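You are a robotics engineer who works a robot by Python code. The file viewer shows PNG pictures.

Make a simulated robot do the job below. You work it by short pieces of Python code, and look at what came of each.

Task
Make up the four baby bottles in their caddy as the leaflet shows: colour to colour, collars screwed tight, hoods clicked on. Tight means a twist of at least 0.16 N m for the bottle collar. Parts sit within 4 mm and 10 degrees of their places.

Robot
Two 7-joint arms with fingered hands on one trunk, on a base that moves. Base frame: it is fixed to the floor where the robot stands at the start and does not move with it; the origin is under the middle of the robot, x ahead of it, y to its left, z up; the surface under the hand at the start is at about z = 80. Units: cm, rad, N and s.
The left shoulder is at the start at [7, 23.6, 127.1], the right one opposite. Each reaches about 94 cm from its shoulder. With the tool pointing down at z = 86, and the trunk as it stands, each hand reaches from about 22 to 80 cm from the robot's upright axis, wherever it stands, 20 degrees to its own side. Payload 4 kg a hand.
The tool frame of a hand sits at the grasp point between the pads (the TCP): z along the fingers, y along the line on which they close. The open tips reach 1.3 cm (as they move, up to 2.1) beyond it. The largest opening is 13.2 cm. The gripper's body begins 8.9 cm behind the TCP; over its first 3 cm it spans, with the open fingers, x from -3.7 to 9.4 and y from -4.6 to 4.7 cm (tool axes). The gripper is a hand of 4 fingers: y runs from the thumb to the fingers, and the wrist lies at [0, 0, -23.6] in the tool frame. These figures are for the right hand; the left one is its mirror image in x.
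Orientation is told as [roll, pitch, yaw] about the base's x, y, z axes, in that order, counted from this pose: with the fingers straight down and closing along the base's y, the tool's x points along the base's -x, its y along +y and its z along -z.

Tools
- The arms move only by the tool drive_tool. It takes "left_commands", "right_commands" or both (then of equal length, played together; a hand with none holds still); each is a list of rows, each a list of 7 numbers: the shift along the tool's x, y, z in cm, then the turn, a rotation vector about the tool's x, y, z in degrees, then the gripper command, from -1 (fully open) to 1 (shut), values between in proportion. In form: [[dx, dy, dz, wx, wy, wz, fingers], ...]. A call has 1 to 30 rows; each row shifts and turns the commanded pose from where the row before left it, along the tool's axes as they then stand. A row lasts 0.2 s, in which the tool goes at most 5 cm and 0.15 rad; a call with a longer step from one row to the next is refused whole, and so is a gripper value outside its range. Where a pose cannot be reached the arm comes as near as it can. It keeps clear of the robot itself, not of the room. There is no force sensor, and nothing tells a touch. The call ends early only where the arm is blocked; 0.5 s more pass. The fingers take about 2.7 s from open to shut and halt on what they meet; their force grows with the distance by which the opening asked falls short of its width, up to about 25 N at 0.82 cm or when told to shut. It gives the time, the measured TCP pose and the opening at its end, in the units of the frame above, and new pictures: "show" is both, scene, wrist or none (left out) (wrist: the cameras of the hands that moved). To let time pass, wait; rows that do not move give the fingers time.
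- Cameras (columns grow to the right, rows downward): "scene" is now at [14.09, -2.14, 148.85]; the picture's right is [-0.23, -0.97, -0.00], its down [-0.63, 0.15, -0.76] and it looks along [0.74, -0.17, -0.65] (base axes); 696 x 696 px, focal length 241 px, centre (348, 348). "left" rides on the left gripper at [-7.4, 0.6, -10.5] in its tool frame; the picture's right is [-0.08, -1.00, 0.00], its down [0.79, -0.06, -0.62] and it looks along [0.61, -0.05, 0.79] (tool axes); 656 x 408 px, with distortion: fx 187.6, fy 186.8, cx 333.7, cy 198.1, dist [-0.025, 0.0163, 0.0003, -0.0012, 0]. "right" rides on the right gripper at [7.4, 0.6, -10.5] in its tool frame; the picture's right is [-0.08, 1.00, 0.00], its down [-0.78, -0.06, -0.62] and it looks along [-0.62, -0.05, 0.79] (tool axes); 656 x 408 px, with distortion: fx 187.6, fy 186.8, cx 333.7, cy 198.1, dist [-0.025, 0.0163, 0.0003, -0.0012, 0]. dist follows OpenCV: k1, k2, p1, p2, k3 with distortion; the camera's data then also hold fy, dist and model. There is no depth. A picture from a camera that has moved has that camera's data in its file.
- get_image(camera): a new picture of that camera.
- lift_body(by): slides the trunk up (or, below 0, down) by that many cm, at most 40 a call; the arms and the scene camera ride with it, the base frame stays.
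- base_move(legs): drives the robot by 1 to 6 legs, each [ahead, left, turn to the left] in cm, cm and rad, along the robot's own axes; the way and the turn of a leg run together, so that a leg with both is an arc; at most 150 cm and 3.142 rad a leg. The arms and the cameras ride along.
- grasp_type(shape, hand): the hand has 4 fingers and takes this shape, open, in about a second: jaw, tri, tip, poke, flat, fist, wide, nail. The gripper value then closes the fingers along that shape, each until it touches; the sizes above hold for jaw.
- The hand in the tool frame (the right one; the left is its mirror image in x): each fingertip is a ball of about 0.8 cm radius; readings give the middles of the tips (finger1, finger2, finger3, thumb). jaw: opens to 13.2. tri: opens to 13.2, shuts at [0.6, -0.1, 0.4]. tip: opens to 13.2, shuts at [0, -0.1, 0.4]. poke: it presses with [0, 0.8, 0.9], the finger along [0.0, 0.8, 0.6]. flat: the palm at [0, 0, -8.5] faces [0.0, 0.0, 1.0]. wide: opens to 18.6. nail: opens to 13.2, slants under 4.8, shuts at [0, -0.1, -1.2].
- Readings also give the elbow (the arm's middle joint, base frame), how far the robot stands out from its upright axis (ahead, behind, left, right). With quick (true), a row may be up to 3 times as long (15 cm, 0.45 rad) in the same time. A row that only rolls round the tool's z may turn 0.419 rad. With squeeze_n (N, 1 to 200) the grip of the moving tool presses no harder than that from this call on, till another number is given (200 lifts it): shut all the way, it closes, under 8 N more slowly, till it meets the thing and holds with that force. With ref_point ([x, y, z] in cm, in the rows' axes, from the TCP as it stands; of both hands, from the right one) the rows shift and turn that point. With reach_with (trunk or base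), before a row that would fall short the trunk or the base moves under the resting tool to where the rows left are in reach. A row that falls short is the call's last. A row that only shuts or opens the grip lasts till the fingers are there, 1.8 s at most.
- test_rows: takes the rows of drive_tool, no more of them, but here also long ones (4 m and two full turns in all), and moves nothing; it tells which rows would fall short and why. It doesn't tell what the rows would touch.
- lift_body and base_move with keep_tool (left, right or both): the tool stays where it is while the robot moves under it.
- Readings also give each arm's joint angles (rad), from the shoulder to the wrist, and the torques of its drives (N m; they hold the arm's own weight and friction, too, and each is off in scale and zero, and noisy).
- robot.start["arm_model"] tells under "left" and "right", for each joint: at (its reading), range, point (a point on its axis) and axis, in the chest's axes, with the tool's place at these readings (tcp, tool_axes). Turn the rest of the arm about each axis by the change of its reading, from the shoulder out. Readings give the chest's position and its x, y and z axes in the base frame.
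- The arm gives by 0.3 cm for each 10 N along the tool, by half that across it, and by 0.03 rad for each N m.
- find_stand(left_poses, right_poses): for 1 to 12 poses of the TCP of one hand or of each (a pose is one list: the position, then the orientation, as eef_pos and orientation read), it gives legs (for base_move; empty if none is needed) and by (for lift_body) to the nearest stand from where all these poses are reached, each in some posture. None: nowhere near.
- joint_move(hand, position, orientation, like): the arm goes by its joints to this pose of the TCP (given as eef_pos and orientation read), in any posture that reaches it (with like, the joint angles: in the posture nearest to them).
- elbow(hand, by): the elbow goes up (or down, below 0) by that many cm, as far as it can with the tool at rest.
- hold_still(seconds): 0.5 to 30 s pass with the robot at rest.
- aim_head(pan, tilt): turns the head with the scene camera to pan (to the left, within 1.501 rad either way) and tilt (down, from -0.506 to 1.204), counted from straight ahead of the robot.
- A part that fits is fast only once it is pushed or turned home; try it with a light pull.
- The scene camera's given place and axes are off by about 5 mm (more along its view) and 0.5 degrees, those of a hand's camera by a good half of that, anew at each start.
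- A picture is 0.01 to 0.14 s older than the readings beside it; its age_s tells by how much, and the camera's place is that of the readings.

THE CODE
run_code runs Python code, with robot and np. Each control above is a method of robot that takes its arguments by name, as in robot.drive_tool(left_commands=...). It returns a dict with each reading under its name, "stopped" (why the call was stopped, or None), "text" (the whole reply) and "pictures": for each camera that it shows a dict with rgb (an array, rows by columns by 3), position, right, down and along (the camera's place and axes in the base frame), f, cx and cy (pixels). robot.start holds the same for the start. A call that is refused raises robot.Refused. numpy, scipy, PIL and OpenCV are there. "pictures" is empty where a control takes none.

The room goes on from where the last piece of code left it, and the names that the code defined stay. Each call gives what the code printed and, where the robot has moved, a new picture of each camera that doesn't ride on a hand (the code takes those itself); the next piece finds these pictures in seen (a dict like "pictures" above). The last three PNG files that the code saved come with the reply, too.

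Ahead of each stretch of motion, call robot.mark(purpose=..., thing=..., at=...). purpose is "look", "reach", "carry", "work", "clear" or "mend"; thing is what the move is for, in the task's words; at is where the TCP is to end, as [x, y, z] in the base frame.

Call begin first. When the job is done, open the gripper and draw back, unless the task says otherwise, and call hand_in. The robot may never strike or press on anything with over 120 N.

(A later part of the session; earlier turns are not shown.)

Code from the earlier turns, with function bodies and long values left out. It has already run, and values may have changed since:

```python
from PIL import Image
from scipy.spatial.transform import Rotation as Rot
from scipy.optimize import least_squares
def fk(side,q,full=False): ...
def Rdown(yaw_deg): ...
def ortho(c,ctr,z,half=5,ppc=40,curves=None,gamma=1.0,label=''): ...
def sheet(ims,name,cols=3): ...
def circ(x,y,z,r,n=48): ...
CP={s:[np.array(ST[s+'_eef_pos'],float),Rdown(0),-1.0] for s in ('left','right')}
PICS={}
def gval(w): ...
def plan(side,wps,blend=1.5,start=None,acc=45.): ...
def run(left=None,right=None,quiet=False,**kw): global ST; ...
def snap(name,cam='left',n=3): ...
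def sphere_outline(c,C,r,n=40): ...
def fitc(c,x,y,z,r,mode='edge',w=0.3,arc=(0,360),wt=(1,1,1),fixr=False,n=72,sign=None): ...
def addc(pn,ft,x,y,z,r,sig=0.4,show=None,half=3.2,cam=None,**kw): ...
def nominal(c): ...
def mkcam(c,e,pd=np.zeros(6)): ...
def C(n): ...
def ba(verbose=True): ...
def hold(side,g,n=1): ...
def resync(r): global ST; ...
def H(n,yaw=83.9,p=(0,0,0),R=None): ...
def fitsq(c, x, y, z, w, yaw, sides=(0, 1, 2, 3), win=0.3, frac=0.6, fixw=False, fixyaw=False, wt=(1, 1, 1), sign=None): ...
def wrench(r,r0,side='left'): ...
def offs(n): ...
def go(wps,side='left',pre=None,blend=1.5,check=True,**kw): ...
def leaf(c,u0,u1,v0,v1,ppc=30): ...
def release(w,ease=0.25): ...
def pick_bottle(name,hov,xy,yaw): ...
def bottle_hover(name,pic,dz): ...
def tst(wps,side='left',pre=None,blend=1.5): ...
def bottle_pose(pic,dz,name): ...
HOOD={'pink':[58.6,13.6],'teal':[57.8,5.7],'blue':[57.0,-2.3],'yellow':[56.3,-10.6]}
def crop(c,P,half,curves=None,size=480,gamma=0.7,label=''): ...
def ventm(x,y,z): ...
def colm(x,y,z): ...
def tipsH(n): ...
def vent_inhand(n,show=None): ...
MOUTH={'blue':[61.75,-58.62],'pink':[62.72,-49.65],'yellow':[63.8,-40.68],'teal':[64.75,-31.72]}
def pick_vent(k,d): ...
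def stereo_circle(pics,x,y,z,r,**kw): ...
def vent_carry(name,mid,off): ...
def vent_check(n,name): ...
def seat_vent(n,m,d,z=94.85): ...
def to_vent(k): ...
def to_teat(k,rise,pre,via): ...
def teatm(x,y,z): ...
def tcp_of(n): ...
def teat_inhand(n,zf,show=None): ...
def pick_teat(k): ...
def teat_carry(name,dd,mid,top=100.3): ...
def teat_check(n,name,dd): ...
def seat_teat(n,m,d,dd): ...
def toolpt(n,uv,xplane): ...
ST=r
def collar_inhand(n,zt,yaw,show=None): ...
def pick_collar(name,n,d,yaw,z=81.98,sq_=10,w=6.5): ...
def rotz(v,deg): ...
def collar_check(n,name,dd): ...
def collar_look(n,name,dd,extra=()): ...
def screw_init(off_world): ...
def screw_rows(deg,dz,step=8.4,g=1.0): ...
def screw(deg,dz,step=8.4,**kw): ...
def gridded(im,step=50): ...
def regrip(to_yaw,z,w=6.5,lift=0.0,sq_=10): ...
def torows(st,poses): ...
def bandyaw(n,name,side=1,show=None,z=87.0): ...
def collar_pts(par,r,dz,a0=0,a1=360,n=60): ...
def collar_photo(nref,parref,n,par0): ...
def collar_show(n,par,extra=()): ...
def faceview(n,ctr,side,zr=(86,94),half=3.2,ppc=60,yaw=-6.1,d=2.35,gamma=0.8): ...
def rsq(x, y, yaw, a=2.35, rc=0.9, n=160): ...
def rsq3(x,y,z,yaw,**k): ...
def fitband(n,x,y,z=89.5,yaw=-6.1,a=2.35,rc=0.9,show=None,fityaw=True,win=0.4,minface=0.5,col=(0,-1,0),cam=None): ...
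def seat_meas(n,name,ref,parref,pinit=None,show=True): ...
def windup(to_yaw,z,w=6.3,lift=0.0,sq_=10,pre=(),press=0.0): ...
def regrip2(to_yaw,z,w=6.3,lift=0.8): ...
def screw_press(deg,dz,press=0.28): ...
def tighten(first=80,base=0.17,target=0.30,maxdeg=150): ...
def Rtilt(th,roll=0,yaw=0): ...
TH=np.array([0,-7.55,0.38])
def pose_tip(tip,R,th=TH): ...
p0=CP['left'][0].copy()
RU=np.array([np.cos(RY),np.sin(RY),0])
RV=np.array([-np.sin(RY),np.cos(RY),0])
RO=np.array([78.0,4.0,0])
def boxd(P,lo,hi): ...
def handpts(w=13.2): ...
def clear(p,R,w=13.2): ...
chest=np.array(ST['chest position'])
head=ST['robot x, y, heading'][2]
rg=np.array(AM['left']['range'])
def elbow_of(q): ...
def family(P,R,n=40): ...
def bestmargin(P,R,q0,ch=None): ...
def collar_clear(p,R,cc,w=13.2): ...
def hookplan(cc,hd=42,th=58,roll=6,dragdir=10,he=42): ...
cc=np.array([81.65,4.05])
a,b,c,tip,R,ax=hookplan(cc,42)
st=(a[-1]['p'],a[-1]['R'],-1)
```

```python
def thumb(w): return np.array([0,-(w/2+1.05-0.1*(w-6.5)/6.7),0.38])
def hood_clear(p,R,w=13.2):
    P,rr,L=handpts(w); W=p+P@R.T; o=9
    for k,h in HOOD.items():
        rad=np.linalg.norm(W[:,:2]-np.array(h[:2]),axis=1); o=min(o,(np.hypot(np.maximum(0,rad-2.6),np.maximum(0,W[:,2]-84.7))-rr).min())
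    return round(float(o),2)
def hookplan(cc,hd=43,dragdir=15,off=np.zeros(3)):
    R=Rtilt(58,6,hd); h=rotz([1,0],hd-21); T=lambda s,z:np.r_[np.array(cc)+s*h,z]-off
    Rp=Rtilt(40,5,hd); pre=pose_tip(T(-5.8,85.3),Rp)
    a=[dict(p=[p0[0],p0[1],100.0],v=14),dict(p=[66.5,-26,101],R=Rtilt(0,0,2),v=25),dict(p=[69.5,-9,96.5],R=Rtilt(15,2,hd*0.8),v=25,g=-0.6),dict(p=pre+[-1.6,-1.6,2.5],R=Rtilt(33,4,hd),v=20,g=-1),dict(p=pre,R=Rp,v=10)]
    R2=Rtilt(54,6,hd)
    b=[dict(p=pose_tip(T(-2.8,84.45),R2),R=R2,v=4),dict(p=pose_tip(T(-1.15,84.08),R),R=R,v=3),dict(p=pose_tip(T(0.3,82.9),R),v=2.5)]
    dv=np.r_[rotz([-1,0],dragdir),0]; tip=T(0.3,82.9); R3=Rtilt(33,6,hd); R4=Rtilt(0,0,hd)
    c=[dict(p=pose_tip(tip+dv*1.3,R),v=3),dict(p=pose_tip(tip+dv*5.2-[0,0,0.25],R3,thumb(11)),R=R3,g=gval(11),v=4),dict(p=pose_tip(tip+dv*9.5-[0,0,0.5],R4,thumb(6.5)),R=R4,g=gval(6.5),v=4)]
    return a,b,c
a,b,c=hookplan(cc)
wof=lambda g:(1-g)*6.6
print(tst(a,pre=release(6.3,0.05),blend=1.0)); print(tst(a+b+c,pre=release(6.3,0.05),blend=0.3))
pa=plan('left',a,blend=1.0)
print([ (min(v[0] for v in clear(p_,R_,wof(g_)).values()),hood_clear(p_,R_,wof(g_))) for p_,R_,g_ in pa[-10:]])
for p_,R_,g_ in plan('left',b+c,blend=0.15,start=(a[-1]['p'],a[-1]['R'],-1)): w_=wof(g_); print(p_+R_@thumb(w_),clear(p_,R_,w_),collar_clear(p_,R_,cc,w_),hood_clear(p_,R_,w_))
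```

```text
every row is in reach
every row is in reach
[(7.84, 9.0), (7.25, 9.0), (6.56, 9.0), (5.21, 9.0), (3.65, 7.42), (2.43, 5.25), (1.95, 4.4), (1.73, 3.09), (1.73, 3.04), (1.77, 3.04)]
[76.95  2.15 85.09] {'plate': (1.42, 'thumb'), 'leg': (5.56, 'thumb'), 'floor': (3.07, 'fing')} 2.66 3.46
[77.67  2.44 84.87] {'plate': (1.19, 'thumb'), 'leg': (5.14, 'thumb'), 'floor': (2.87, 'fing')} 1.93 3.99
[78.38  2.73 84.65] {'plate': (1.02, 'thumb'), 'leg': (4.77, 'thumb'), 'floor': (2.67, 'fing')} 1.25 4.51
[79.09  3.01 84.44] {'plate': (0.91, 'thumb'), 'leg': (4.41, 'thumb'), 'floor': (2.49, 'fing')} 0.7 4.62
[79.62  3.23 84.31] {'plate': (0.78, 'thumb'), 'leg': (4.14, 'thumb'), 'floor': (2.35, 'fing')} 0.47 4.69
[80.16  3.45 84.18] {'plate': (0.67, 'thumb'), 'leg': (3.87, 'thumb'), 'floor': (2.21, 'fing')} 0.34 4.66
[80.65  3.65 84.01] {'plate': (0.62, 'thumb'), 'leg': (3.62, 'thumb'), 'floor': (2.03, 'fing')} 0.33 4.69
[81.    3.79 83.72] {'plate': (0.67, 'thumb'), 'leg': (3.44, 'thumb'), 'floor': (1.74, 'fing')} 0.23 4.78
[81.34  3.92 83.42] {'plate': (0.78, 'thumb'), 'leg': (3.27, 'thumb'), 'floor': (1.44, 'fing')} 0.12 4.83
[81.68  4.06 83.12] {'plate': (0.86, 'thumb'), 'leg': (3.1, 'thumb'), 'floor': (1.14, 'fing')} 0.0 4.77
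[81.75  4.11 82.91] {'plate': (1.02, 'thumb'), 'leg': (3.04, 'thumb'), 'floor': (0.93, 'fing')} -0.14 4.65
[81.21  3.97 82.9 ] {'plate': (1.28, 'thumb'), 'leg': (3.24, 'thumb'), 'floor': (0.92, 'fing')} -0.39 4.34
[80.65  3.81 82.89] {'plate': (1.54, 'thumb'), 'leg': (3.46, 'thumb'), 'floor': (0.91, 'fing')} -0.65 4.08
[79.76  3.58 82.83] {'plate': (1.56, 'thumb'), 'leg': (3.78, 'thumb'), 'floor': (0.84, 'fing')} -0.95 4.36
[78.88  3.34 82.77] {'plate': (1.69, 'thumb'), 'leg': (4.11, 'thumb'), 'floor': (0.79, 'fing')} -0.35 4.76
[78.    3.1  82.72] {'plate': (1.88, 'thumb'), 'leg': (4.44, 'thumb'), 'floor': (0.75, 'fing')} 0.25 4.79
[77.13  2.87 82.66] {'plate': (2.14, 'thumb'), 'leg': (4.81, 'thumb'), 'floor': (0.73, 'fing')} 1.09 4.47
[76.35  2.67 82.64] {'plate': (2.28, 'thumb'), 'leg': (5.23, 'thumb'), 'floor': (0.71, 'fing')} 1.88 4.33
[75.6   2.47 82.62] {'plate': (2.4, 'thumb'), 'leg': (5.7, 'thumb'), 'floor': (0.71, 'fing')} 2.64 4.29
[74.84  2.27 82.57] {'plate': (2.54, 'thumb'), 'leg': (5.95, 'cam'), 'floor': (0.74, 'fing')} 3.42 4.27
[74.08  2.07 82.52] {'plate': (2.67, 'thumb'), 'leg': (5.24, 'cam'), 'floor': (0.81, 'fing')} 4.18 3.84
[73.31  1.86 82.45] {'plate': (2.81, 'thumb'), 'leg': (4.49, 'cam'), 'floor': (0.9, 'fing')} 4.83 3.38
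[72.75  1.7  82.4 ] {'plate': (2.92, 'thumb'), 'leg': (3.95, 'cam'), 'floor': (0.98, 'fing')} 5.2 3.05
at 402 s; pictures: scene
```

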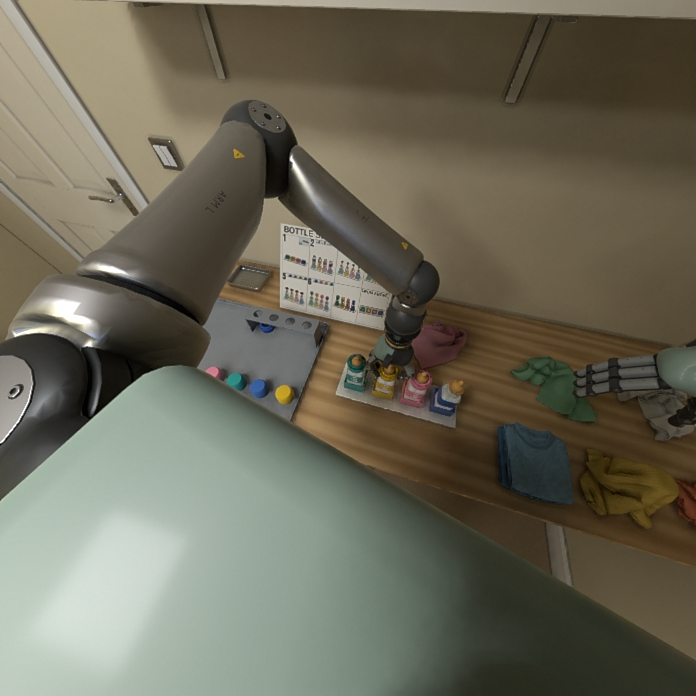

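```python
robot.mark(purpose='clear',thing='yellow collar',at=[p0[0],p0[1],100])
r=run(left=release(6.1,0.05),quiet=True)
robot.mark(purpose='reach',thing='blue collar',at=[float(x) for x in b[-1]['p']])
r=go(a,blend=1.0)
snap('Cb'); snap('S23','scene'); c_=C('Cb'); print('offs',offs('Cb'),r['left_fingertips'])
tipw=tcp_of('Cb')+PICS['Cb']['tR']@np.array(r['left_fingertips'][3]); print('thumb',tipw)
edge=np.array([RO+RV*s+[0,0,88.8] for s in (-8,5.5)]); edge2=edge-[0,0,0.6]
sh=[ortho(c_,(80,4),82.89,6,45,curves=[circ(81.65,4.05,82.89,1.69),circ(81.65,4.05,82.89,2.2),circ(81.65,4.05,80.4,2.68),edge,edge2,sphere_outline(c_,tipw,0.95)],gamma=0.5),crop(C('S23'),[79,5,85],10,size=540,gamma=0.6)]
sheet(sh,'a.png')
Image.fromarray(PICS['Cb']['rgb'].astype(np.uint8)).resize((1312,816)).save('b.png')
```

```text
left t 408.3 pos [71.32  7.57 85.42] yaw 39.4 err [-0.01  0.01 -0.59] [-0.45 -0.06  0.26] w 13.1 stop None
   q [1.232, 1.447, -2.11, 2.021, -0.665, -1.072, -1.784] tq [8.78, 5.87, 5.97, 1.98, -0.02, -0.87, 0.15] chest z 134.87 elbow [50.57, 16.62, 131.12]
offs [-0.11  0.01 -0.55] [[-2.26, 7.4, 0.56], [0.0, 7.43, 0.52], [2.31, 7.4, 0.4], [0.02, -7.48, 0.26]]
thumb [76.07  1.89 84.89]
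at 408 s; pictures: scene, a.png, b.png
```

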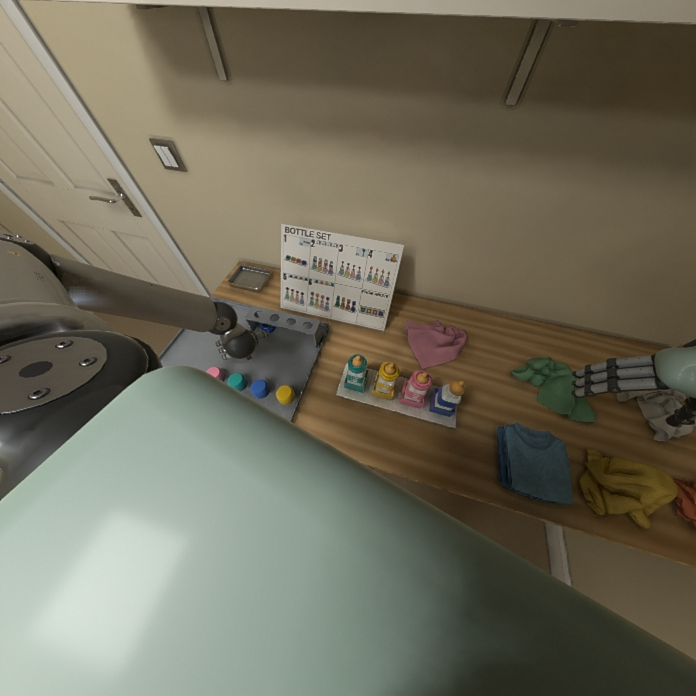

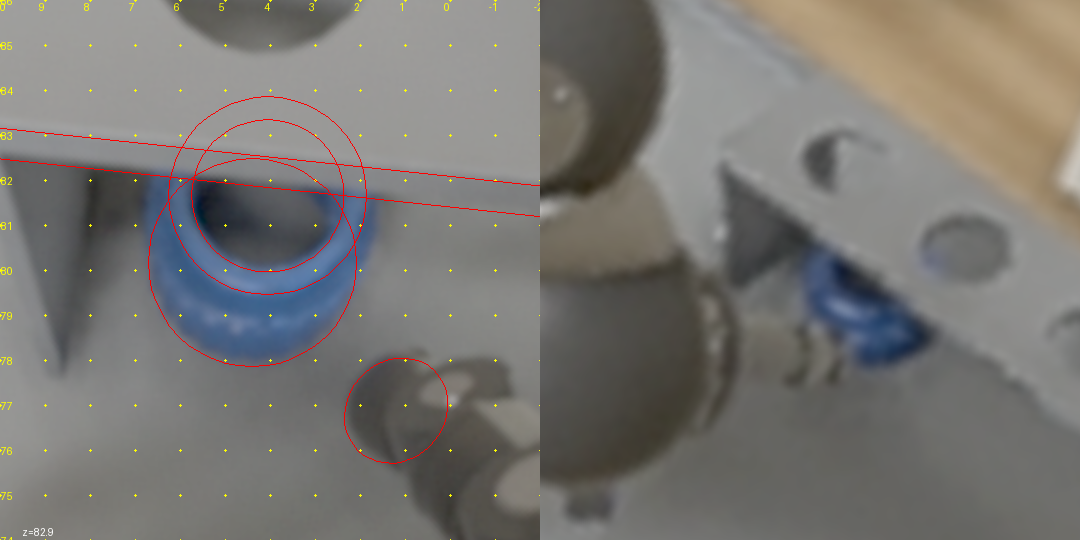

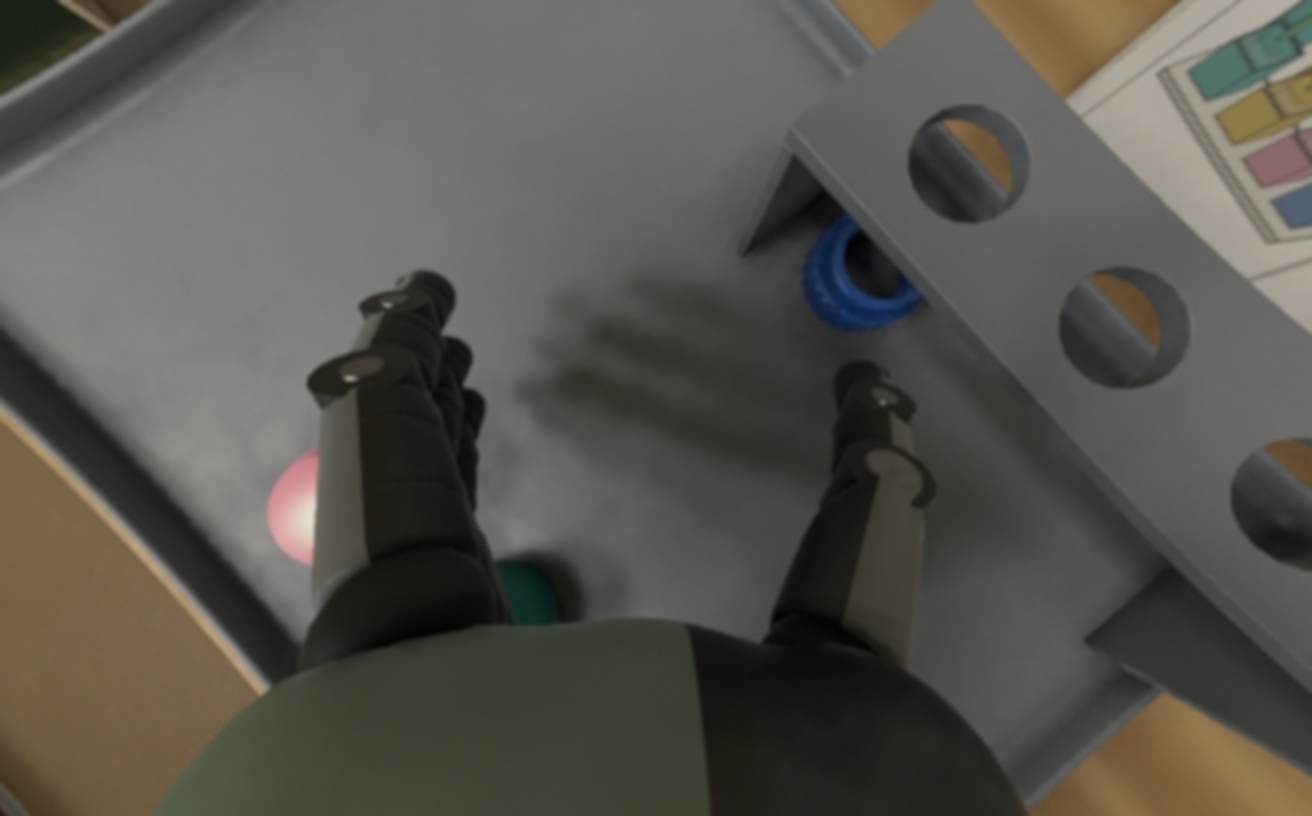

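```python
off=np.array([-0.17,0,-0.42]); a,b,c=hookplan(cc,off=off); r0=ST
print(tst(b+c,blend=0.15))
r=go(b,blend=0.15); print(wrench(r,r0))
snap('Cb1'); snap('S24','scene'); c_=C('Cb1')
tipw=tcp_of('Cb1')+PICS['Cb1']['tR']@np.array(r['left_fingertips'][3]); print('thumb',tipw,r['left_fingertips'], clear(tcp_of('Cb1'),PICS['Cb1']['tR']))
sheet([ortho(c_,(79,4),82.89,6,45,curves=[circ(81.65,4.05,82.89,1.69),circ(81.65,4.05,80.4,2.68),edge,edge2,sphere_outline(c_,tipw,0.95)],gamma=0.5),crop(C('S24'),[80,4,84],7,size=540,gamma=0.6)],'a.png')
```

```text
every row is in reach
left t 410.8 pos [76.61  9.77 83.52] yaw 40.1 err [-0.44  0.05 -0.67] [-0.43  0.18  0.34] w 13.1 stop None
   q [1.187, 1.208, -2.271, 1.785, -0.403, -1.325, -1.817] tq [11.61, 6.22, 4.69, 1.2, 0.01, -0.62, -0.03] chest z 134.88 elbow [55.81, 11.88, 127.54]
[ 2.5   2.53 -1.49 -0.31  0.14 -0.52]
thumb [81.63  4.1  82.87] [[-2.26, 7.4, 0.56], [0.0, 7.43, 0.52], [2.31, 7.4, 0.4], [-0.03, -7.56, 0.26]] {'plate': (1.14, 'thumb'), 'leg': (2.99, 'thumb'), 'floor': (0.75, 'fing')}
at 411 s; pictures: scene, a.png
```

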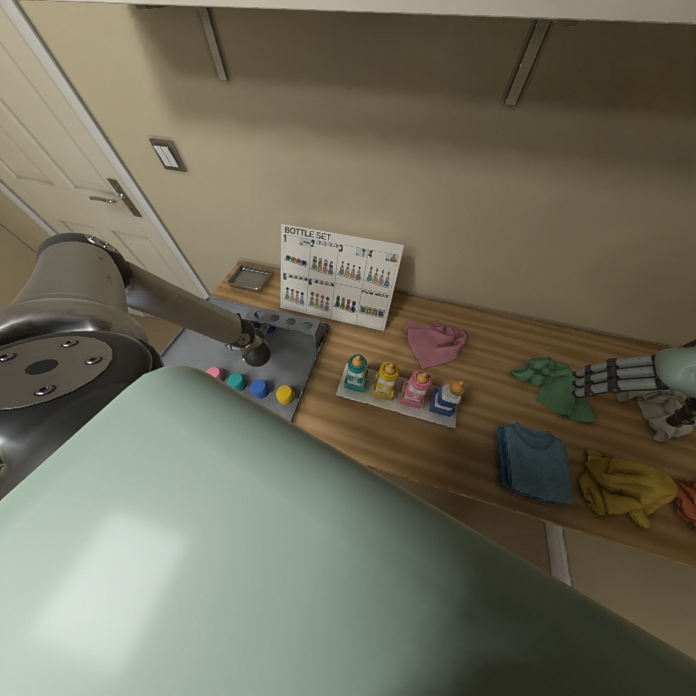

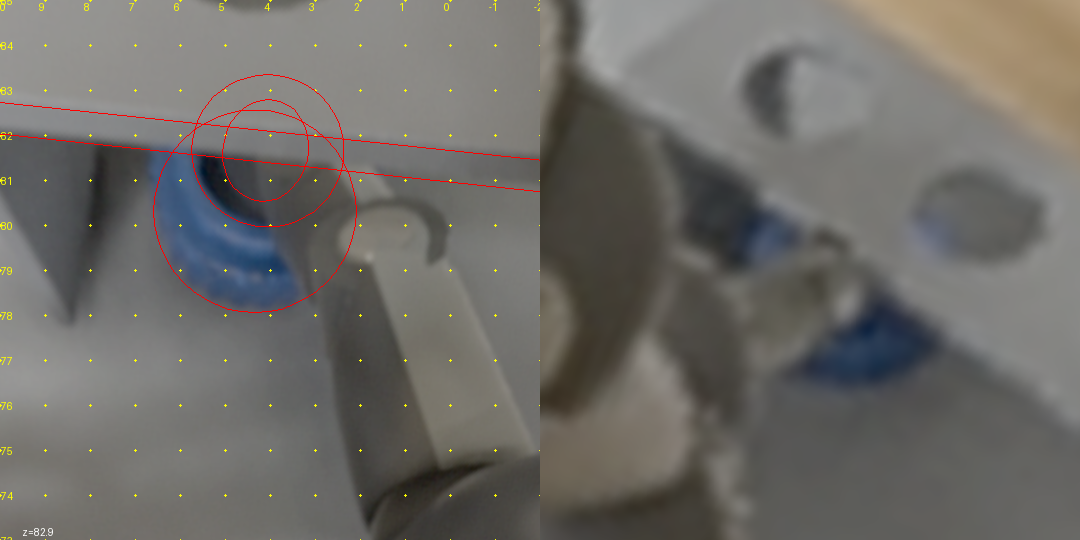

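```python
robot.mark(purpose='work',thing='blue collar',at=[float(x) for x in c[-1]['p']])
for w_ in c: w_['p']=w_['p']+[0,0,0.05]
pc=plan('left',c,blend=0.15); r=run(left=pc[:4]); print(wrench(r,r0))
snap('Cb2'); c_=C('Cb2')
tipw=tcp_of('Cb2')+PICS['Cb2']['tR']@np.array(r['left_fingertips'][3]); print('thumb',tipw,r['left_fingertips'])
c2=cc+(tipw[:2]-[81.63,4.1])
sheet([ortho(c_,(78,4),82.89,6,55,curves=[circ(*c2,82.89,1.69),circ(*c2,82.89,2.2),circ(*c2,80.4,2.68),edge2,sphere_outline(c_,tipw,0.95)],gamma=0.5)],'a.png')
```

```text
left t 412.7 pos [74.3   9.03 83.42] yaw 39.0 err [-0.31  0.31 -0.64] [-0.09 -0.02  0.04] w 12.08 stop None
   q [1.211, 1.325, -2.21, 1.885, -0.469, -1.173, -1.864] tq [10.93, 6.48, 5.61, 1.43, 0.21, -0.95, 0.13] chest z 134.87 elbow [53.19, 14.36, 129.09]
[ 1.5   1.54 -0.11 -0.3  -0.06 -0.3 ]
thumb [78.92  3.72 82.67] [[-2.32, 6.92, 0.56], [-0.09, 6.87, 0.61], [2.39, 6.88, 0.55], [-0.04, -7.0, 0.41]]
at 413 s; pictures: scene, a.png
```

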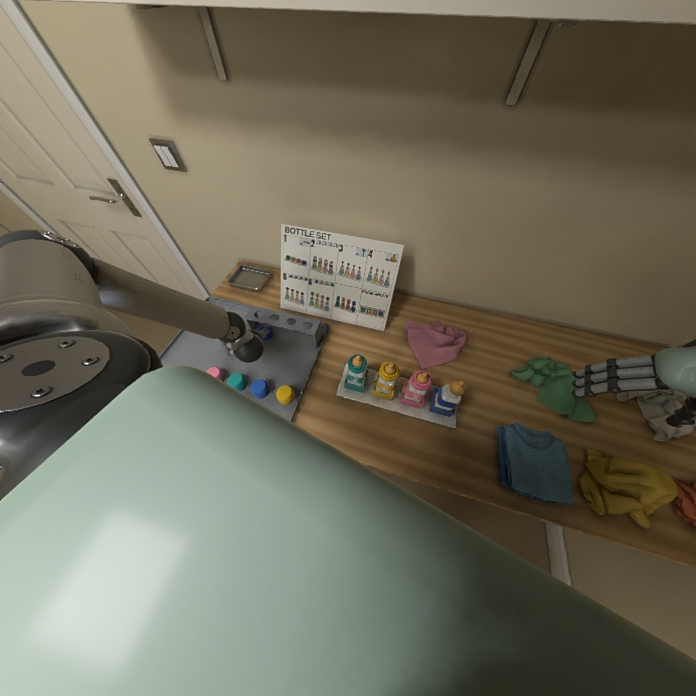

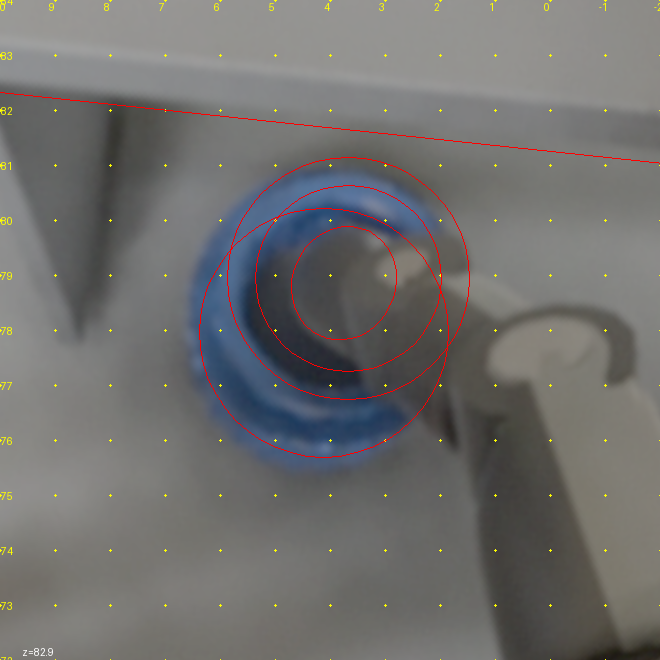

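```python
pe,Re,ge=pc[-1]; te=pe+Re@thumb(6.5); cb=te[:2]+rotz([0.45,0],15)
wps=[dict(p=pe+[0.15,0.04,2.3],v=7),dict(p=[cb[0],cb[1],86.6],v=9)]
pp=pc[4:]+plan('left',wps,blend=0.3,start=pc[-1])
print(robot.test_rows(left_commands=torows(CP['left'],pp))['text'][:60])
r=run(left=pp)
snap('Cb3'); sh=[]
d=addc('Cb3',None,cb[0],cb[1],82.89,1.68,cam=C('Cb3'),sign=(1,0,-0.5),w=0.9,show=sh,half=5)
print(offs('Cb3'),cb); sheet(sh,'a.png')
```

```text
every row is in reach
left fingertips at the last pose, as n
left t 415.8 pos [73.02  2.14 85.98] yaw 43.1 err [-0.34  0.32 -0.62] [-0.29 -0.27  0.09] w 6.42 stop None
   q [1.374, 1.403, -1.92, 1.705, -1.026, -0.101, -1.778] tq [12.83, 3.77, 8.62, 0.0, 0.46, -0.33, 0.19] chest z 134.87 elbow [52.35, 15.36, 132.35]
Cb3 None [73.74  1.78 82.89  1.69] 0.024
[-0.26  0.31 -0.55] [73.36  1.82]
at 416 s; pictures: scene, a.png
```

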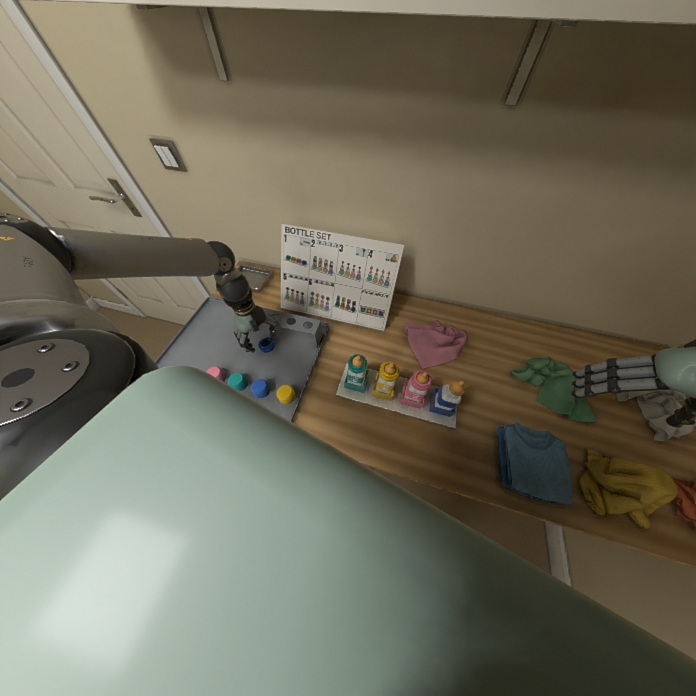

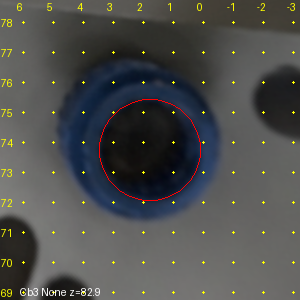

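```python
for yw in (43,20,5,-6): print(yw,[clear(np.array([d[0],d[1],z_]),Rdown(yw),6.5) for z_ in (82.05,84.5)])
def pick_collar(name,n,d,yaw,z=81.98,sq_=10,w=6.5,zmid=2.0):
    o=offs(n); o[2]=(o[2]*2-0.2)/3
    g=np.array([d[0],d[1],z])-o; r0=ST; print('grasp',g)
    pp=plan('left',[dict(p=g+[0,0,zmid],yaw=yaw,v=6,g=gval(w)),dict(p=g,v=5)],blend=0.3)
    t=robot.test_rows(left_commands=torows(CP['left'],pp))['text']; assert t.startswith('every row'),t
    r=run(left=pp+[(pp[-1][0],pp[-1][1],1.0)]*3,squeeze_n=sq_); tp=r['left_fingertips']; print(tp,wrench(r,r0))
    snap(n+'g'); zt=82.89-tcp_of(n+'g')[2]; sh=[]; collar_inhand(n+'g',zt,yaw,sh)
    robot.mark(purpose='carry',thing=name+' collar',at=[g[0],g[1],86])
    r=go([dict(p=g+[-0.5,0,3.5],v=7)],blend=0); print(r['left_fingertips'])
    snap(n+'u'); dd=collar_inhand(n+'u',zt,yaw,sh); sheet(sh,'a.png'); return dd
yw=2
robot.mark(purpose='reach',thing='blue collar',at=[d[0],d[1],82.1])
d2=d.copy(); d2[:2]+=rotz([0.1,0],yw+90)
db=pick_collar('blue','Cb3',d2,yw,z=82.15,zmid=2.5)
sheet([collar_show(n,np.array([0.08,0.15,db[2],0,0])) for n in ('Cb3g','Cb3u')],'b.png')
```

```text
43 [{'plate': (-0.79, 'thumb'), 'leg': (2.09, 'cam'), 'floor': (0.25, 'fing')}, {'plate': (-1.29, 'thumb'), 'leg': (4.53, 'cam'), 'floor': (2.7, 'fing')}]
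20 [{'plate': (0.62, 'thumb'), 'leg': (3.11, 'cam'), 'floor': (0.25, 'fing')}, {'plate': (0.34, 'thumb'), 'leg': (3.46, 'fing'), 'floor': (2.7, 'fing')}]
5 [{'plate': (1.51, 'fing'), 'leg': (1.93, 'fing'), 'floor': (0.25, 'fing')}, {'plate': (1.67, 'thumb'), 'leg': (1.94, 'fing'), 'floor': (2.7, 'fing')}]
-6 [{'plate': (0.61, 'fing'), 'leg': (1.02, 'fing'), 'floor': (0.25, 'fing')}, {'plate': (0.62, 'fing'), 'leg': (1.05, 'fing'), 'floor': (2.7, 'fing')}]
grasp [74.    1.56 82.59]
left t 419.6 pos [73.68  1.69 81.99] yaw 2.2 err [-0.32  0.13 -0.6 ] [-0.11 -0.    0.23] w 4.32 stop None
   q [1.36, 1.314, -2.03, 1.613, -0.906, -0.079, -2.485] tq [14.02, 5.17, 7.43, 0.3, -0.04, -0.16, 0.19] chest z 134.79 elbow [54.86, 13.58, 130.87]
[[-2.33, 2.01, 0.59], [-0.04, 3.29, 0.61], [2.27, 2.07, 0.62], [0.04, -3.73, 0.41]] [-2.68  1.41  2.64 -0.29 -0.29 -0.  ]
collar in hand [-0.01 -0.22  0.93  1.76] 0.024618225967270257
left t 420.8 pos [73.25  1.66 85.39] yaw 2.2 err [-0.25  0.1  -0.7 ] [-0.11 -0.    0.23] w 4.18 stop None
   q [1.421, 1.381, -1.99, 1.695, -1.009, -0.094, -2.477] tq [13.33, 3.8, 7.96, 0.42, -0.14, -0.16, 0.2] chest z 134.78 elbow [53.2, 15.17, 132.15]
[[-2.39, 2.21, 0.46], [-0.05, 3.12, 0.44], [2.33, 2.12, 0.52], [-0.06, -3.53, 0.26]]
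collar in hand [-0.35 -0.2   0.93  1.81] 0.0746478711069809
at 421 s; pictures: scene, a.png, b.png
```

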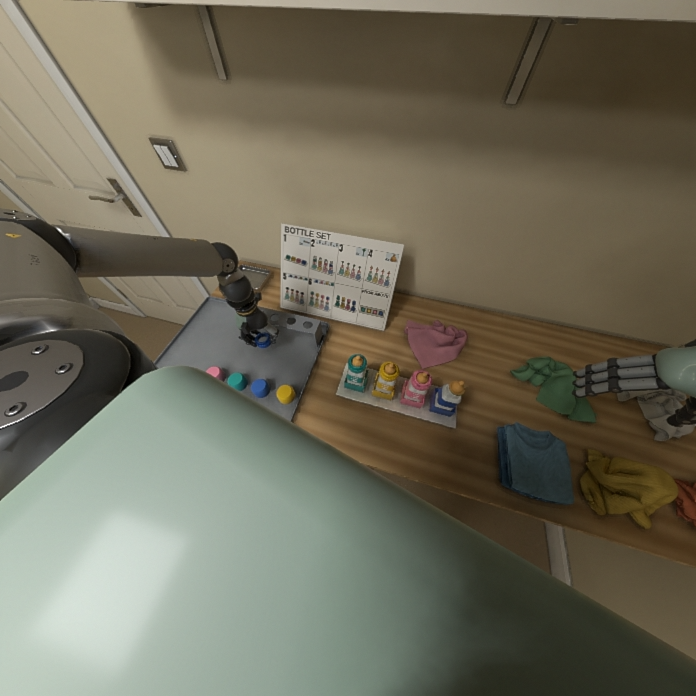

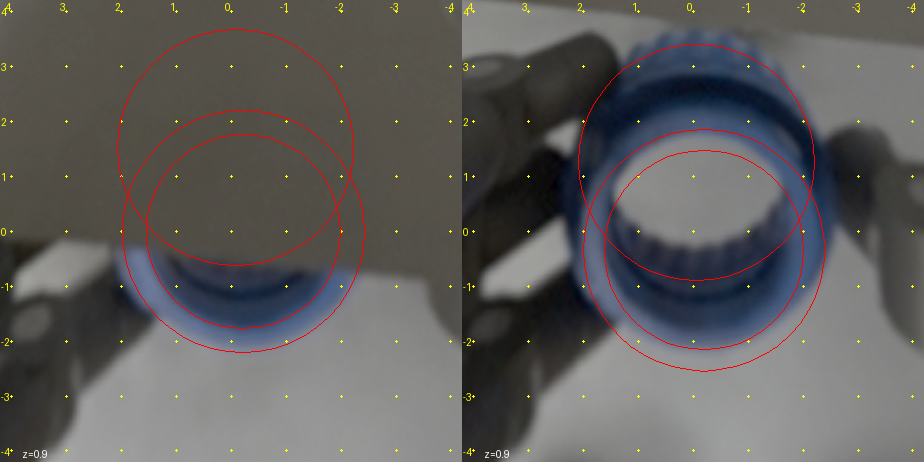

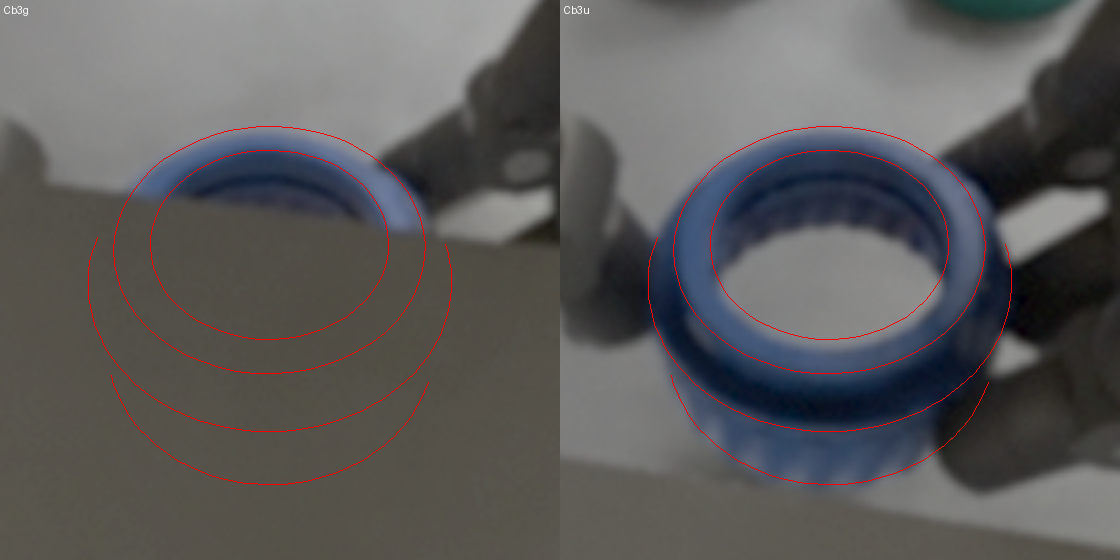

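```python
print('hover',clear(tcp_of('Cb3'),PICS['Cb3']['tR'],6.5), PICS['Cb3']['tips'])
snap('S25','scene')
rk=np.array([RO+RU*u+RV*v+[0,0,88.8] for u,v in ((0,5.5),(6.2,5.5),(6.2,-20.6),(0,-20.6),(0,5.5))])
sh=[ortho(C(n),(78,-3),88.8,15,18,curves=[rk],gamma=0.7,label=n) for n in ('S22','S25')]
sh+=[ortho(C(n),(78,2),88.8,6,45,curves=[rk,sphere_outline(C(n),tcp_of(n)+PICS[n]['tR']@np.array([0,-5.4,-1.5]),1.2)],gamma=0.7,label=n) for n in ('Cb','Cb3','Cb3u')]
sheet(sh,'a.png')
Image.fromarray(PICS['Cb3']['rgb'].astype(np.uint8)).resize((1312,816)).save('b.png')
```

```text
hover {'plate': (-0.62, 'thumb'), 'leg': (5.84, 'fing'), 'floor': (4.22, 'fing')} [[-2.3   4.12  0.47]
 [ 0.04  4.08  0.54]
 [ 2.3   3.98  0.54]
 [-0.01 -4.15  0.36]]
at 421 s; pictures: a.png, b.png
```

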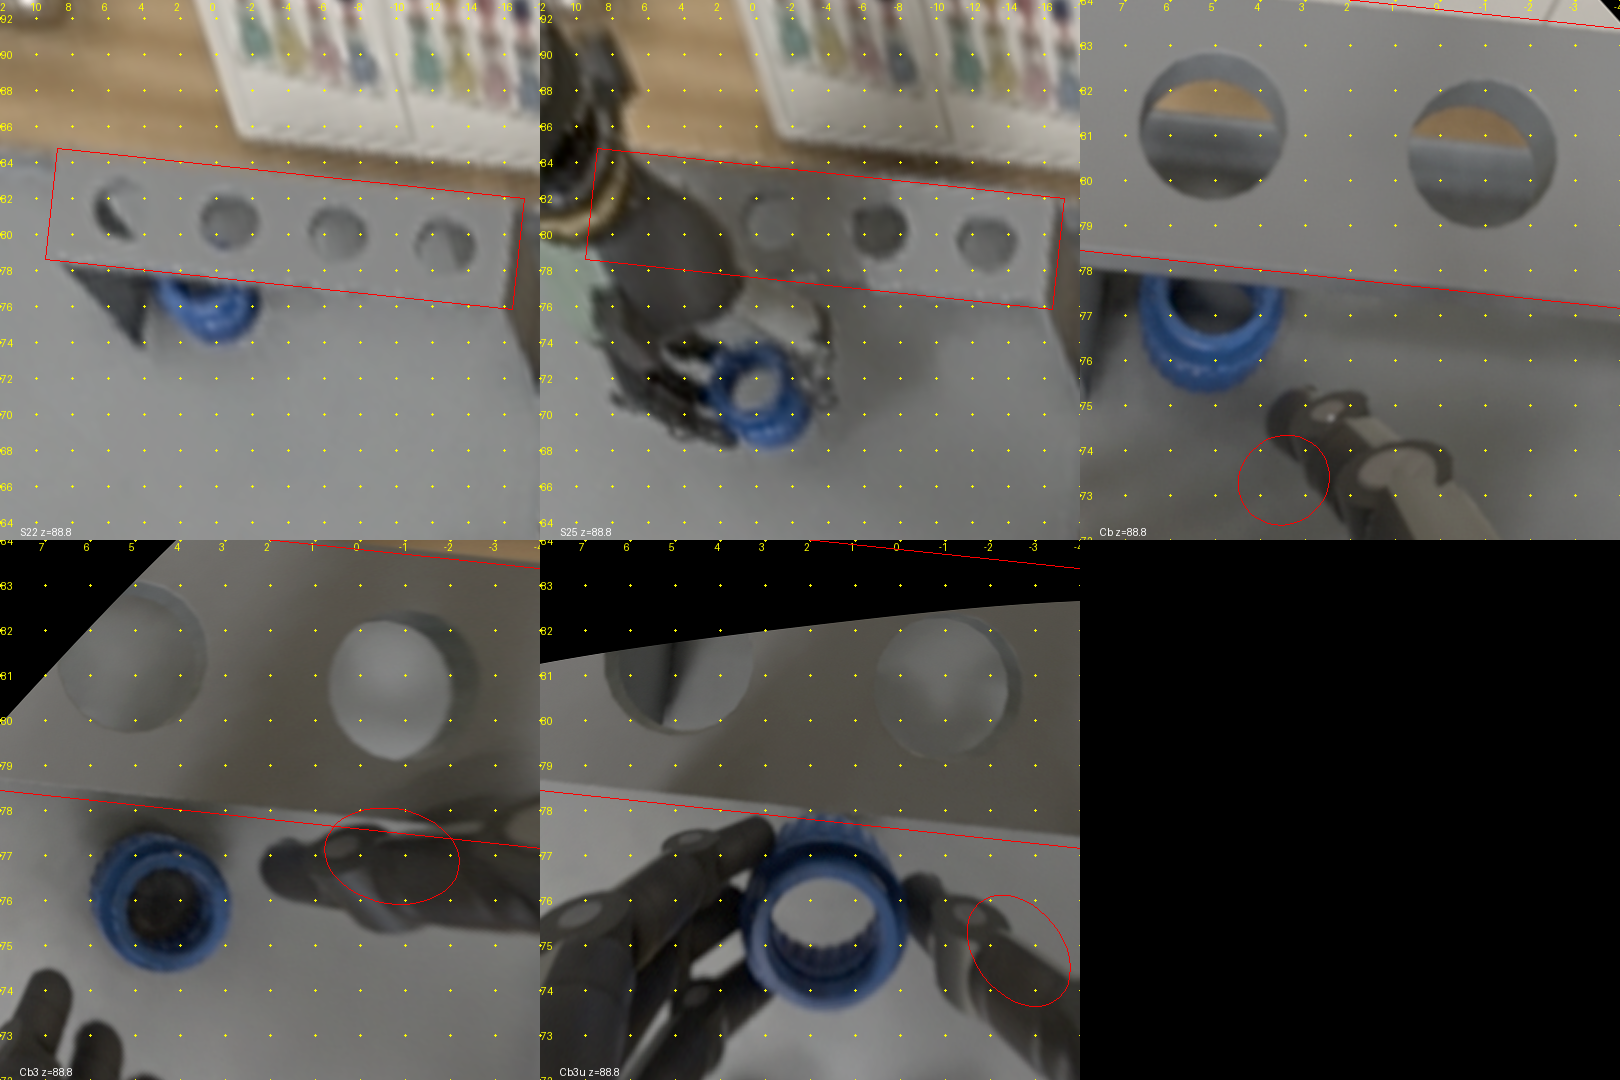

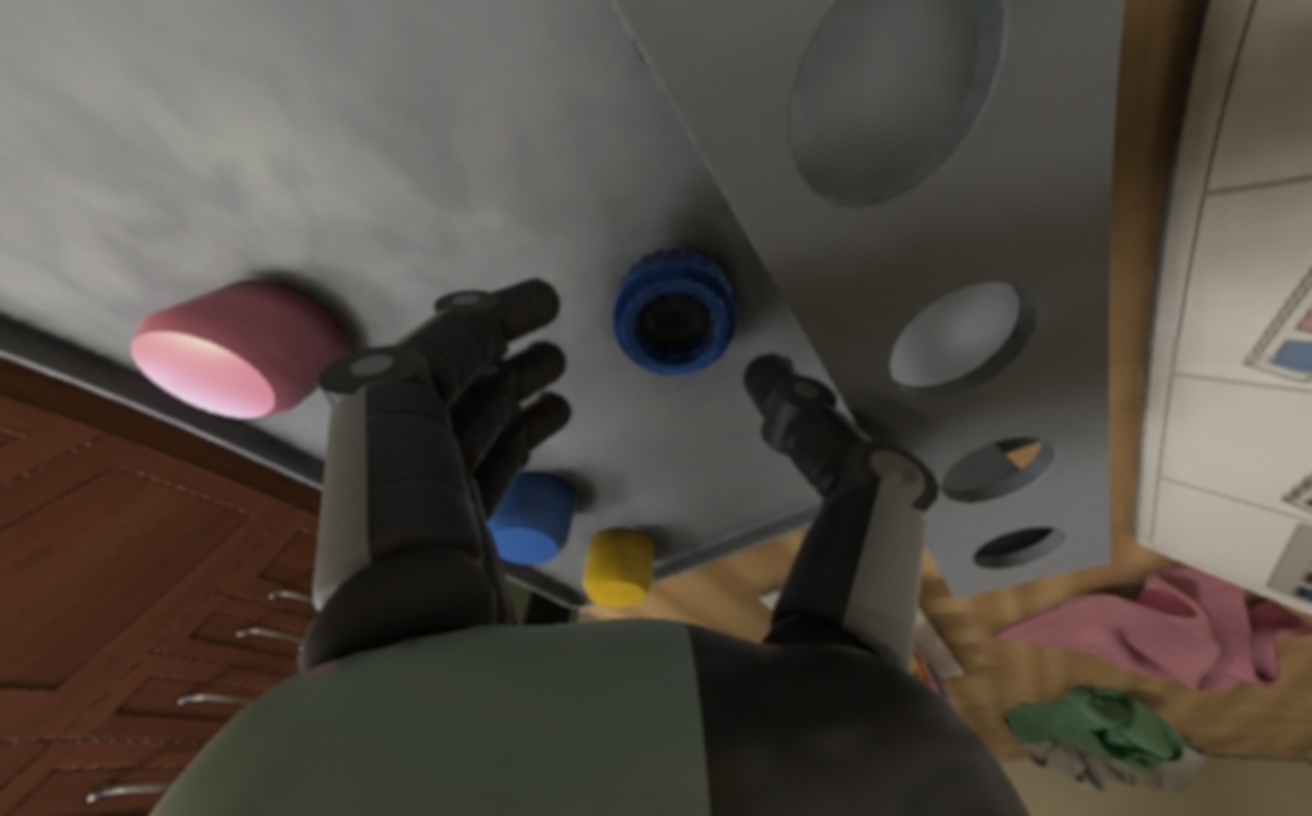

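```python
for n in ('V1h','V2h','V1u','Cb','Cb3','Cb3u'):
    try: print(n,[fitc(C(n),x,y,88.8,1.65,w=0.35,fixr=True)[0][:2] for x,y in ((81.3,5.0),(80.7,-1.0))])
    except Exception as e: print(n,e)
parb=np.array([0.03,0.15,0.9,0,0]); Y0=220
tg=np.array(MOUTH['blue'])-rotz(parb[:2],Y0-180)-np.array([-0.05,0.08])
wps=[dict(p=[71.5,0,92.5],yaw=8,v=18),dict(p=[69.5,-15,99.3],yaw=55,v=22),dict(p=[66,-29,101.7],yaw=110,v=22),dict(p=[63,-48,101.7],yaw=180,v=22),dict(p=[tg[0],tg[1],101.4],yaw=Y0,v=16),dict(p=[tg[0],tg[1],98.5],v=7),dict(p=[tg[0],tg[1],96.0],v=5)]
print(tst(wps,blend=0.7))
print([min(v[0] for v in clear(p_,R_,5.0).values()) for p_,R_,g_ in plan('left',wps,blend=0.7)[:8]])
robot.mark(purpose='carry',thing='blue collar',at=[tg[0],tg[1],95.0])
r=go(wps,blend=0.7)
par,b_,v=seat_meas('Cb4','blue','Cb3u',parb)
snap('R28','right'); sheet([crop(C('R28'),[61.75,-58.65,94],4.5,size=600,gamma=0.7)],'b.png')
```

```text
V1h [array([81.49,  5.15]), array([80.5 , -0.93])]
V2h [array([81.43,  4.9 ]), array([80.81, -0.96])]
V1u [array([81.23,  4.87]), array([80.54, -0.87])]
Cb [array([81.19,  5.05]), array([80.57, -0.94])]
Cb3 [array([81.38,  5.04]), array([80.78, -0.97])]
Cb3u [array([81.34,  4.93]), array([80.69, -1.07])]
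every row is in reach
[2.02, 2.93, 4.87, 5.63, 6.21, 6.94, 7.77, 8.68]
left t 429.5 pos [ 62.05 -58.87  95.69] yaw -140.0 err [ 0.18 -0.01 -0.31] [-0.4   0.12 -0.03] w 4.13 stop None
   q [1.648, -0.113, -1.929, 1.391, -1.216, 0.134, 2.546] tq [22.62, 2.02, 7.88, -1.27, 0.01, -0.08, 0.16] chest z 134.8 elbow [63.74, -31.55, 136.48]
tcp [ 62.04 -58.84  95.77] par [0.03 0.15 0.9  0.   0.  ] 
bottom centre [ 61.97 -58.71] z 94.19 band [ 61.71 -58.59  -6.2 ] 0.021 band-bottom [-0.26  0.12]
at 429 s; pictures: scene, a.png, b.png
```

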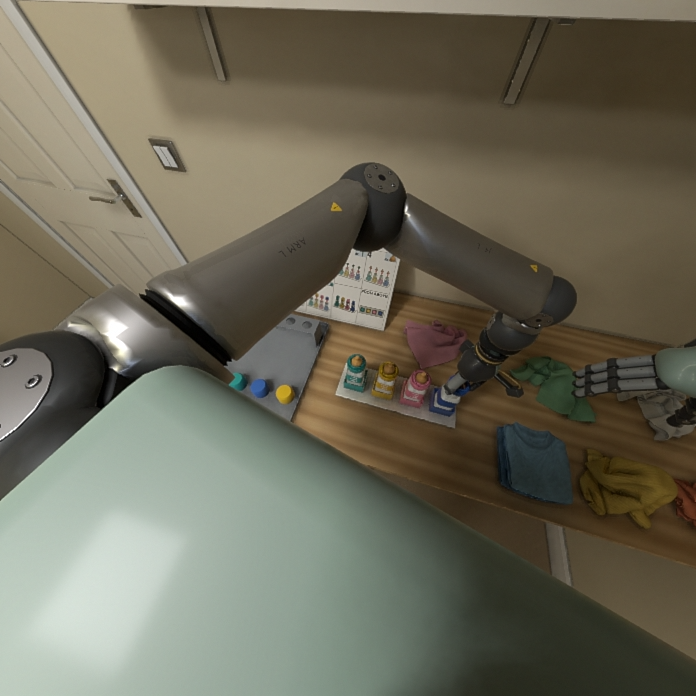

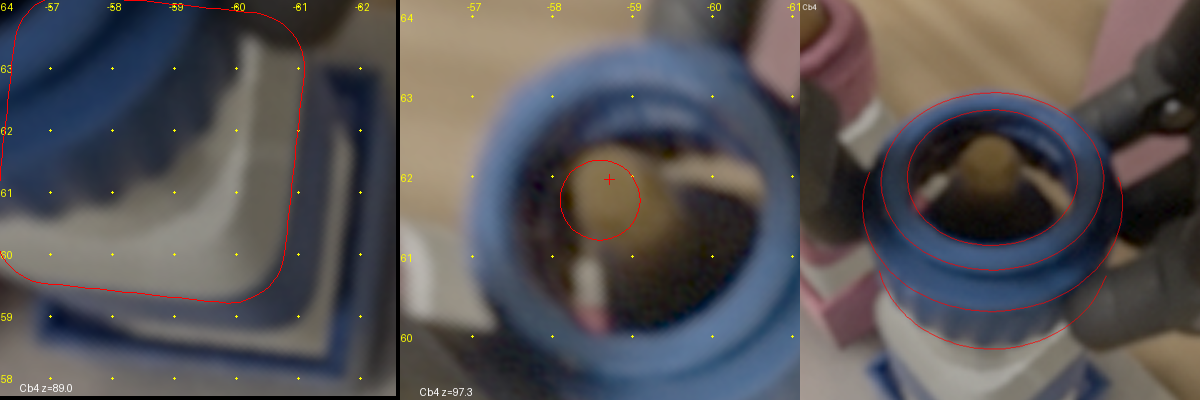

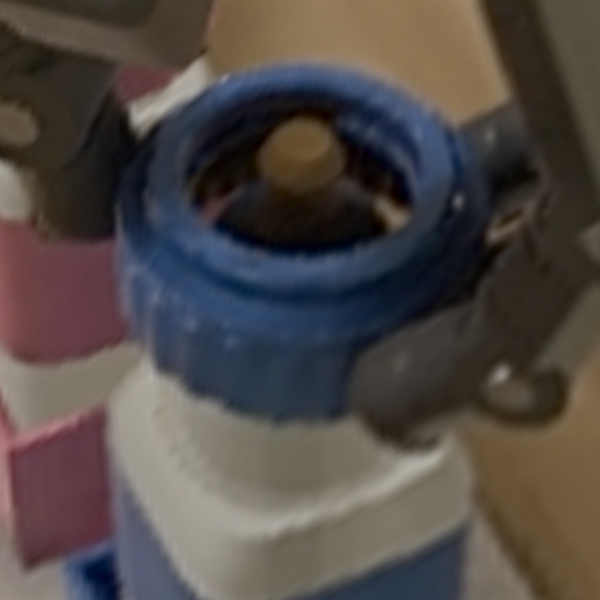

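```python
r0=ST; p=CP['left'][0].copy(); tg=p[:2]+[-0.12,0.17]
r=go([dict(p=[tg[0],tg[1],95.9],v=1.5),dict(p=[tg[0],tg[1],94.95],v=1.8)],blend=0); w=wrench(r,r0); print(w)
snap('Cb5'); pr=collar_photo('Cb4',parb,'Cb5',parb); t=tcp_of('Cb5'); print(pr,t,'top',t[2]+pr[2])
snap('R29','right'); sheet([collar_show('Cb5',pr),crop(C('R29'),[61.75,-58.65,94],4.5,size=560,gamma=0.7)],'a.png')
```

```text
left t 430.7 pos [ 61.9  -58.6   95.03] yaw -140.0 err [0.15 0.09 0.08] [-0.59 -0.19  0.03] w 4.19 stop None
   q [1.635, -0.11, -1.932, 1.4, -1.208, 0.115, 2.552] tq [17.34, 0.71, 5.73, -0.55, 0.23, -0.07, 0.18] chest z 134.8 elbow [63.43, -31.34, 135.79]
[ -1.44  -1.43 -10.69   0.19  -0.28   0.03]
[ 0.03  0.21  1.02 -1.22 -0.91] [ 61.8  -58.62  95.06] top 96.07906808571316
at 431 s; pictures: scene, a.png
```

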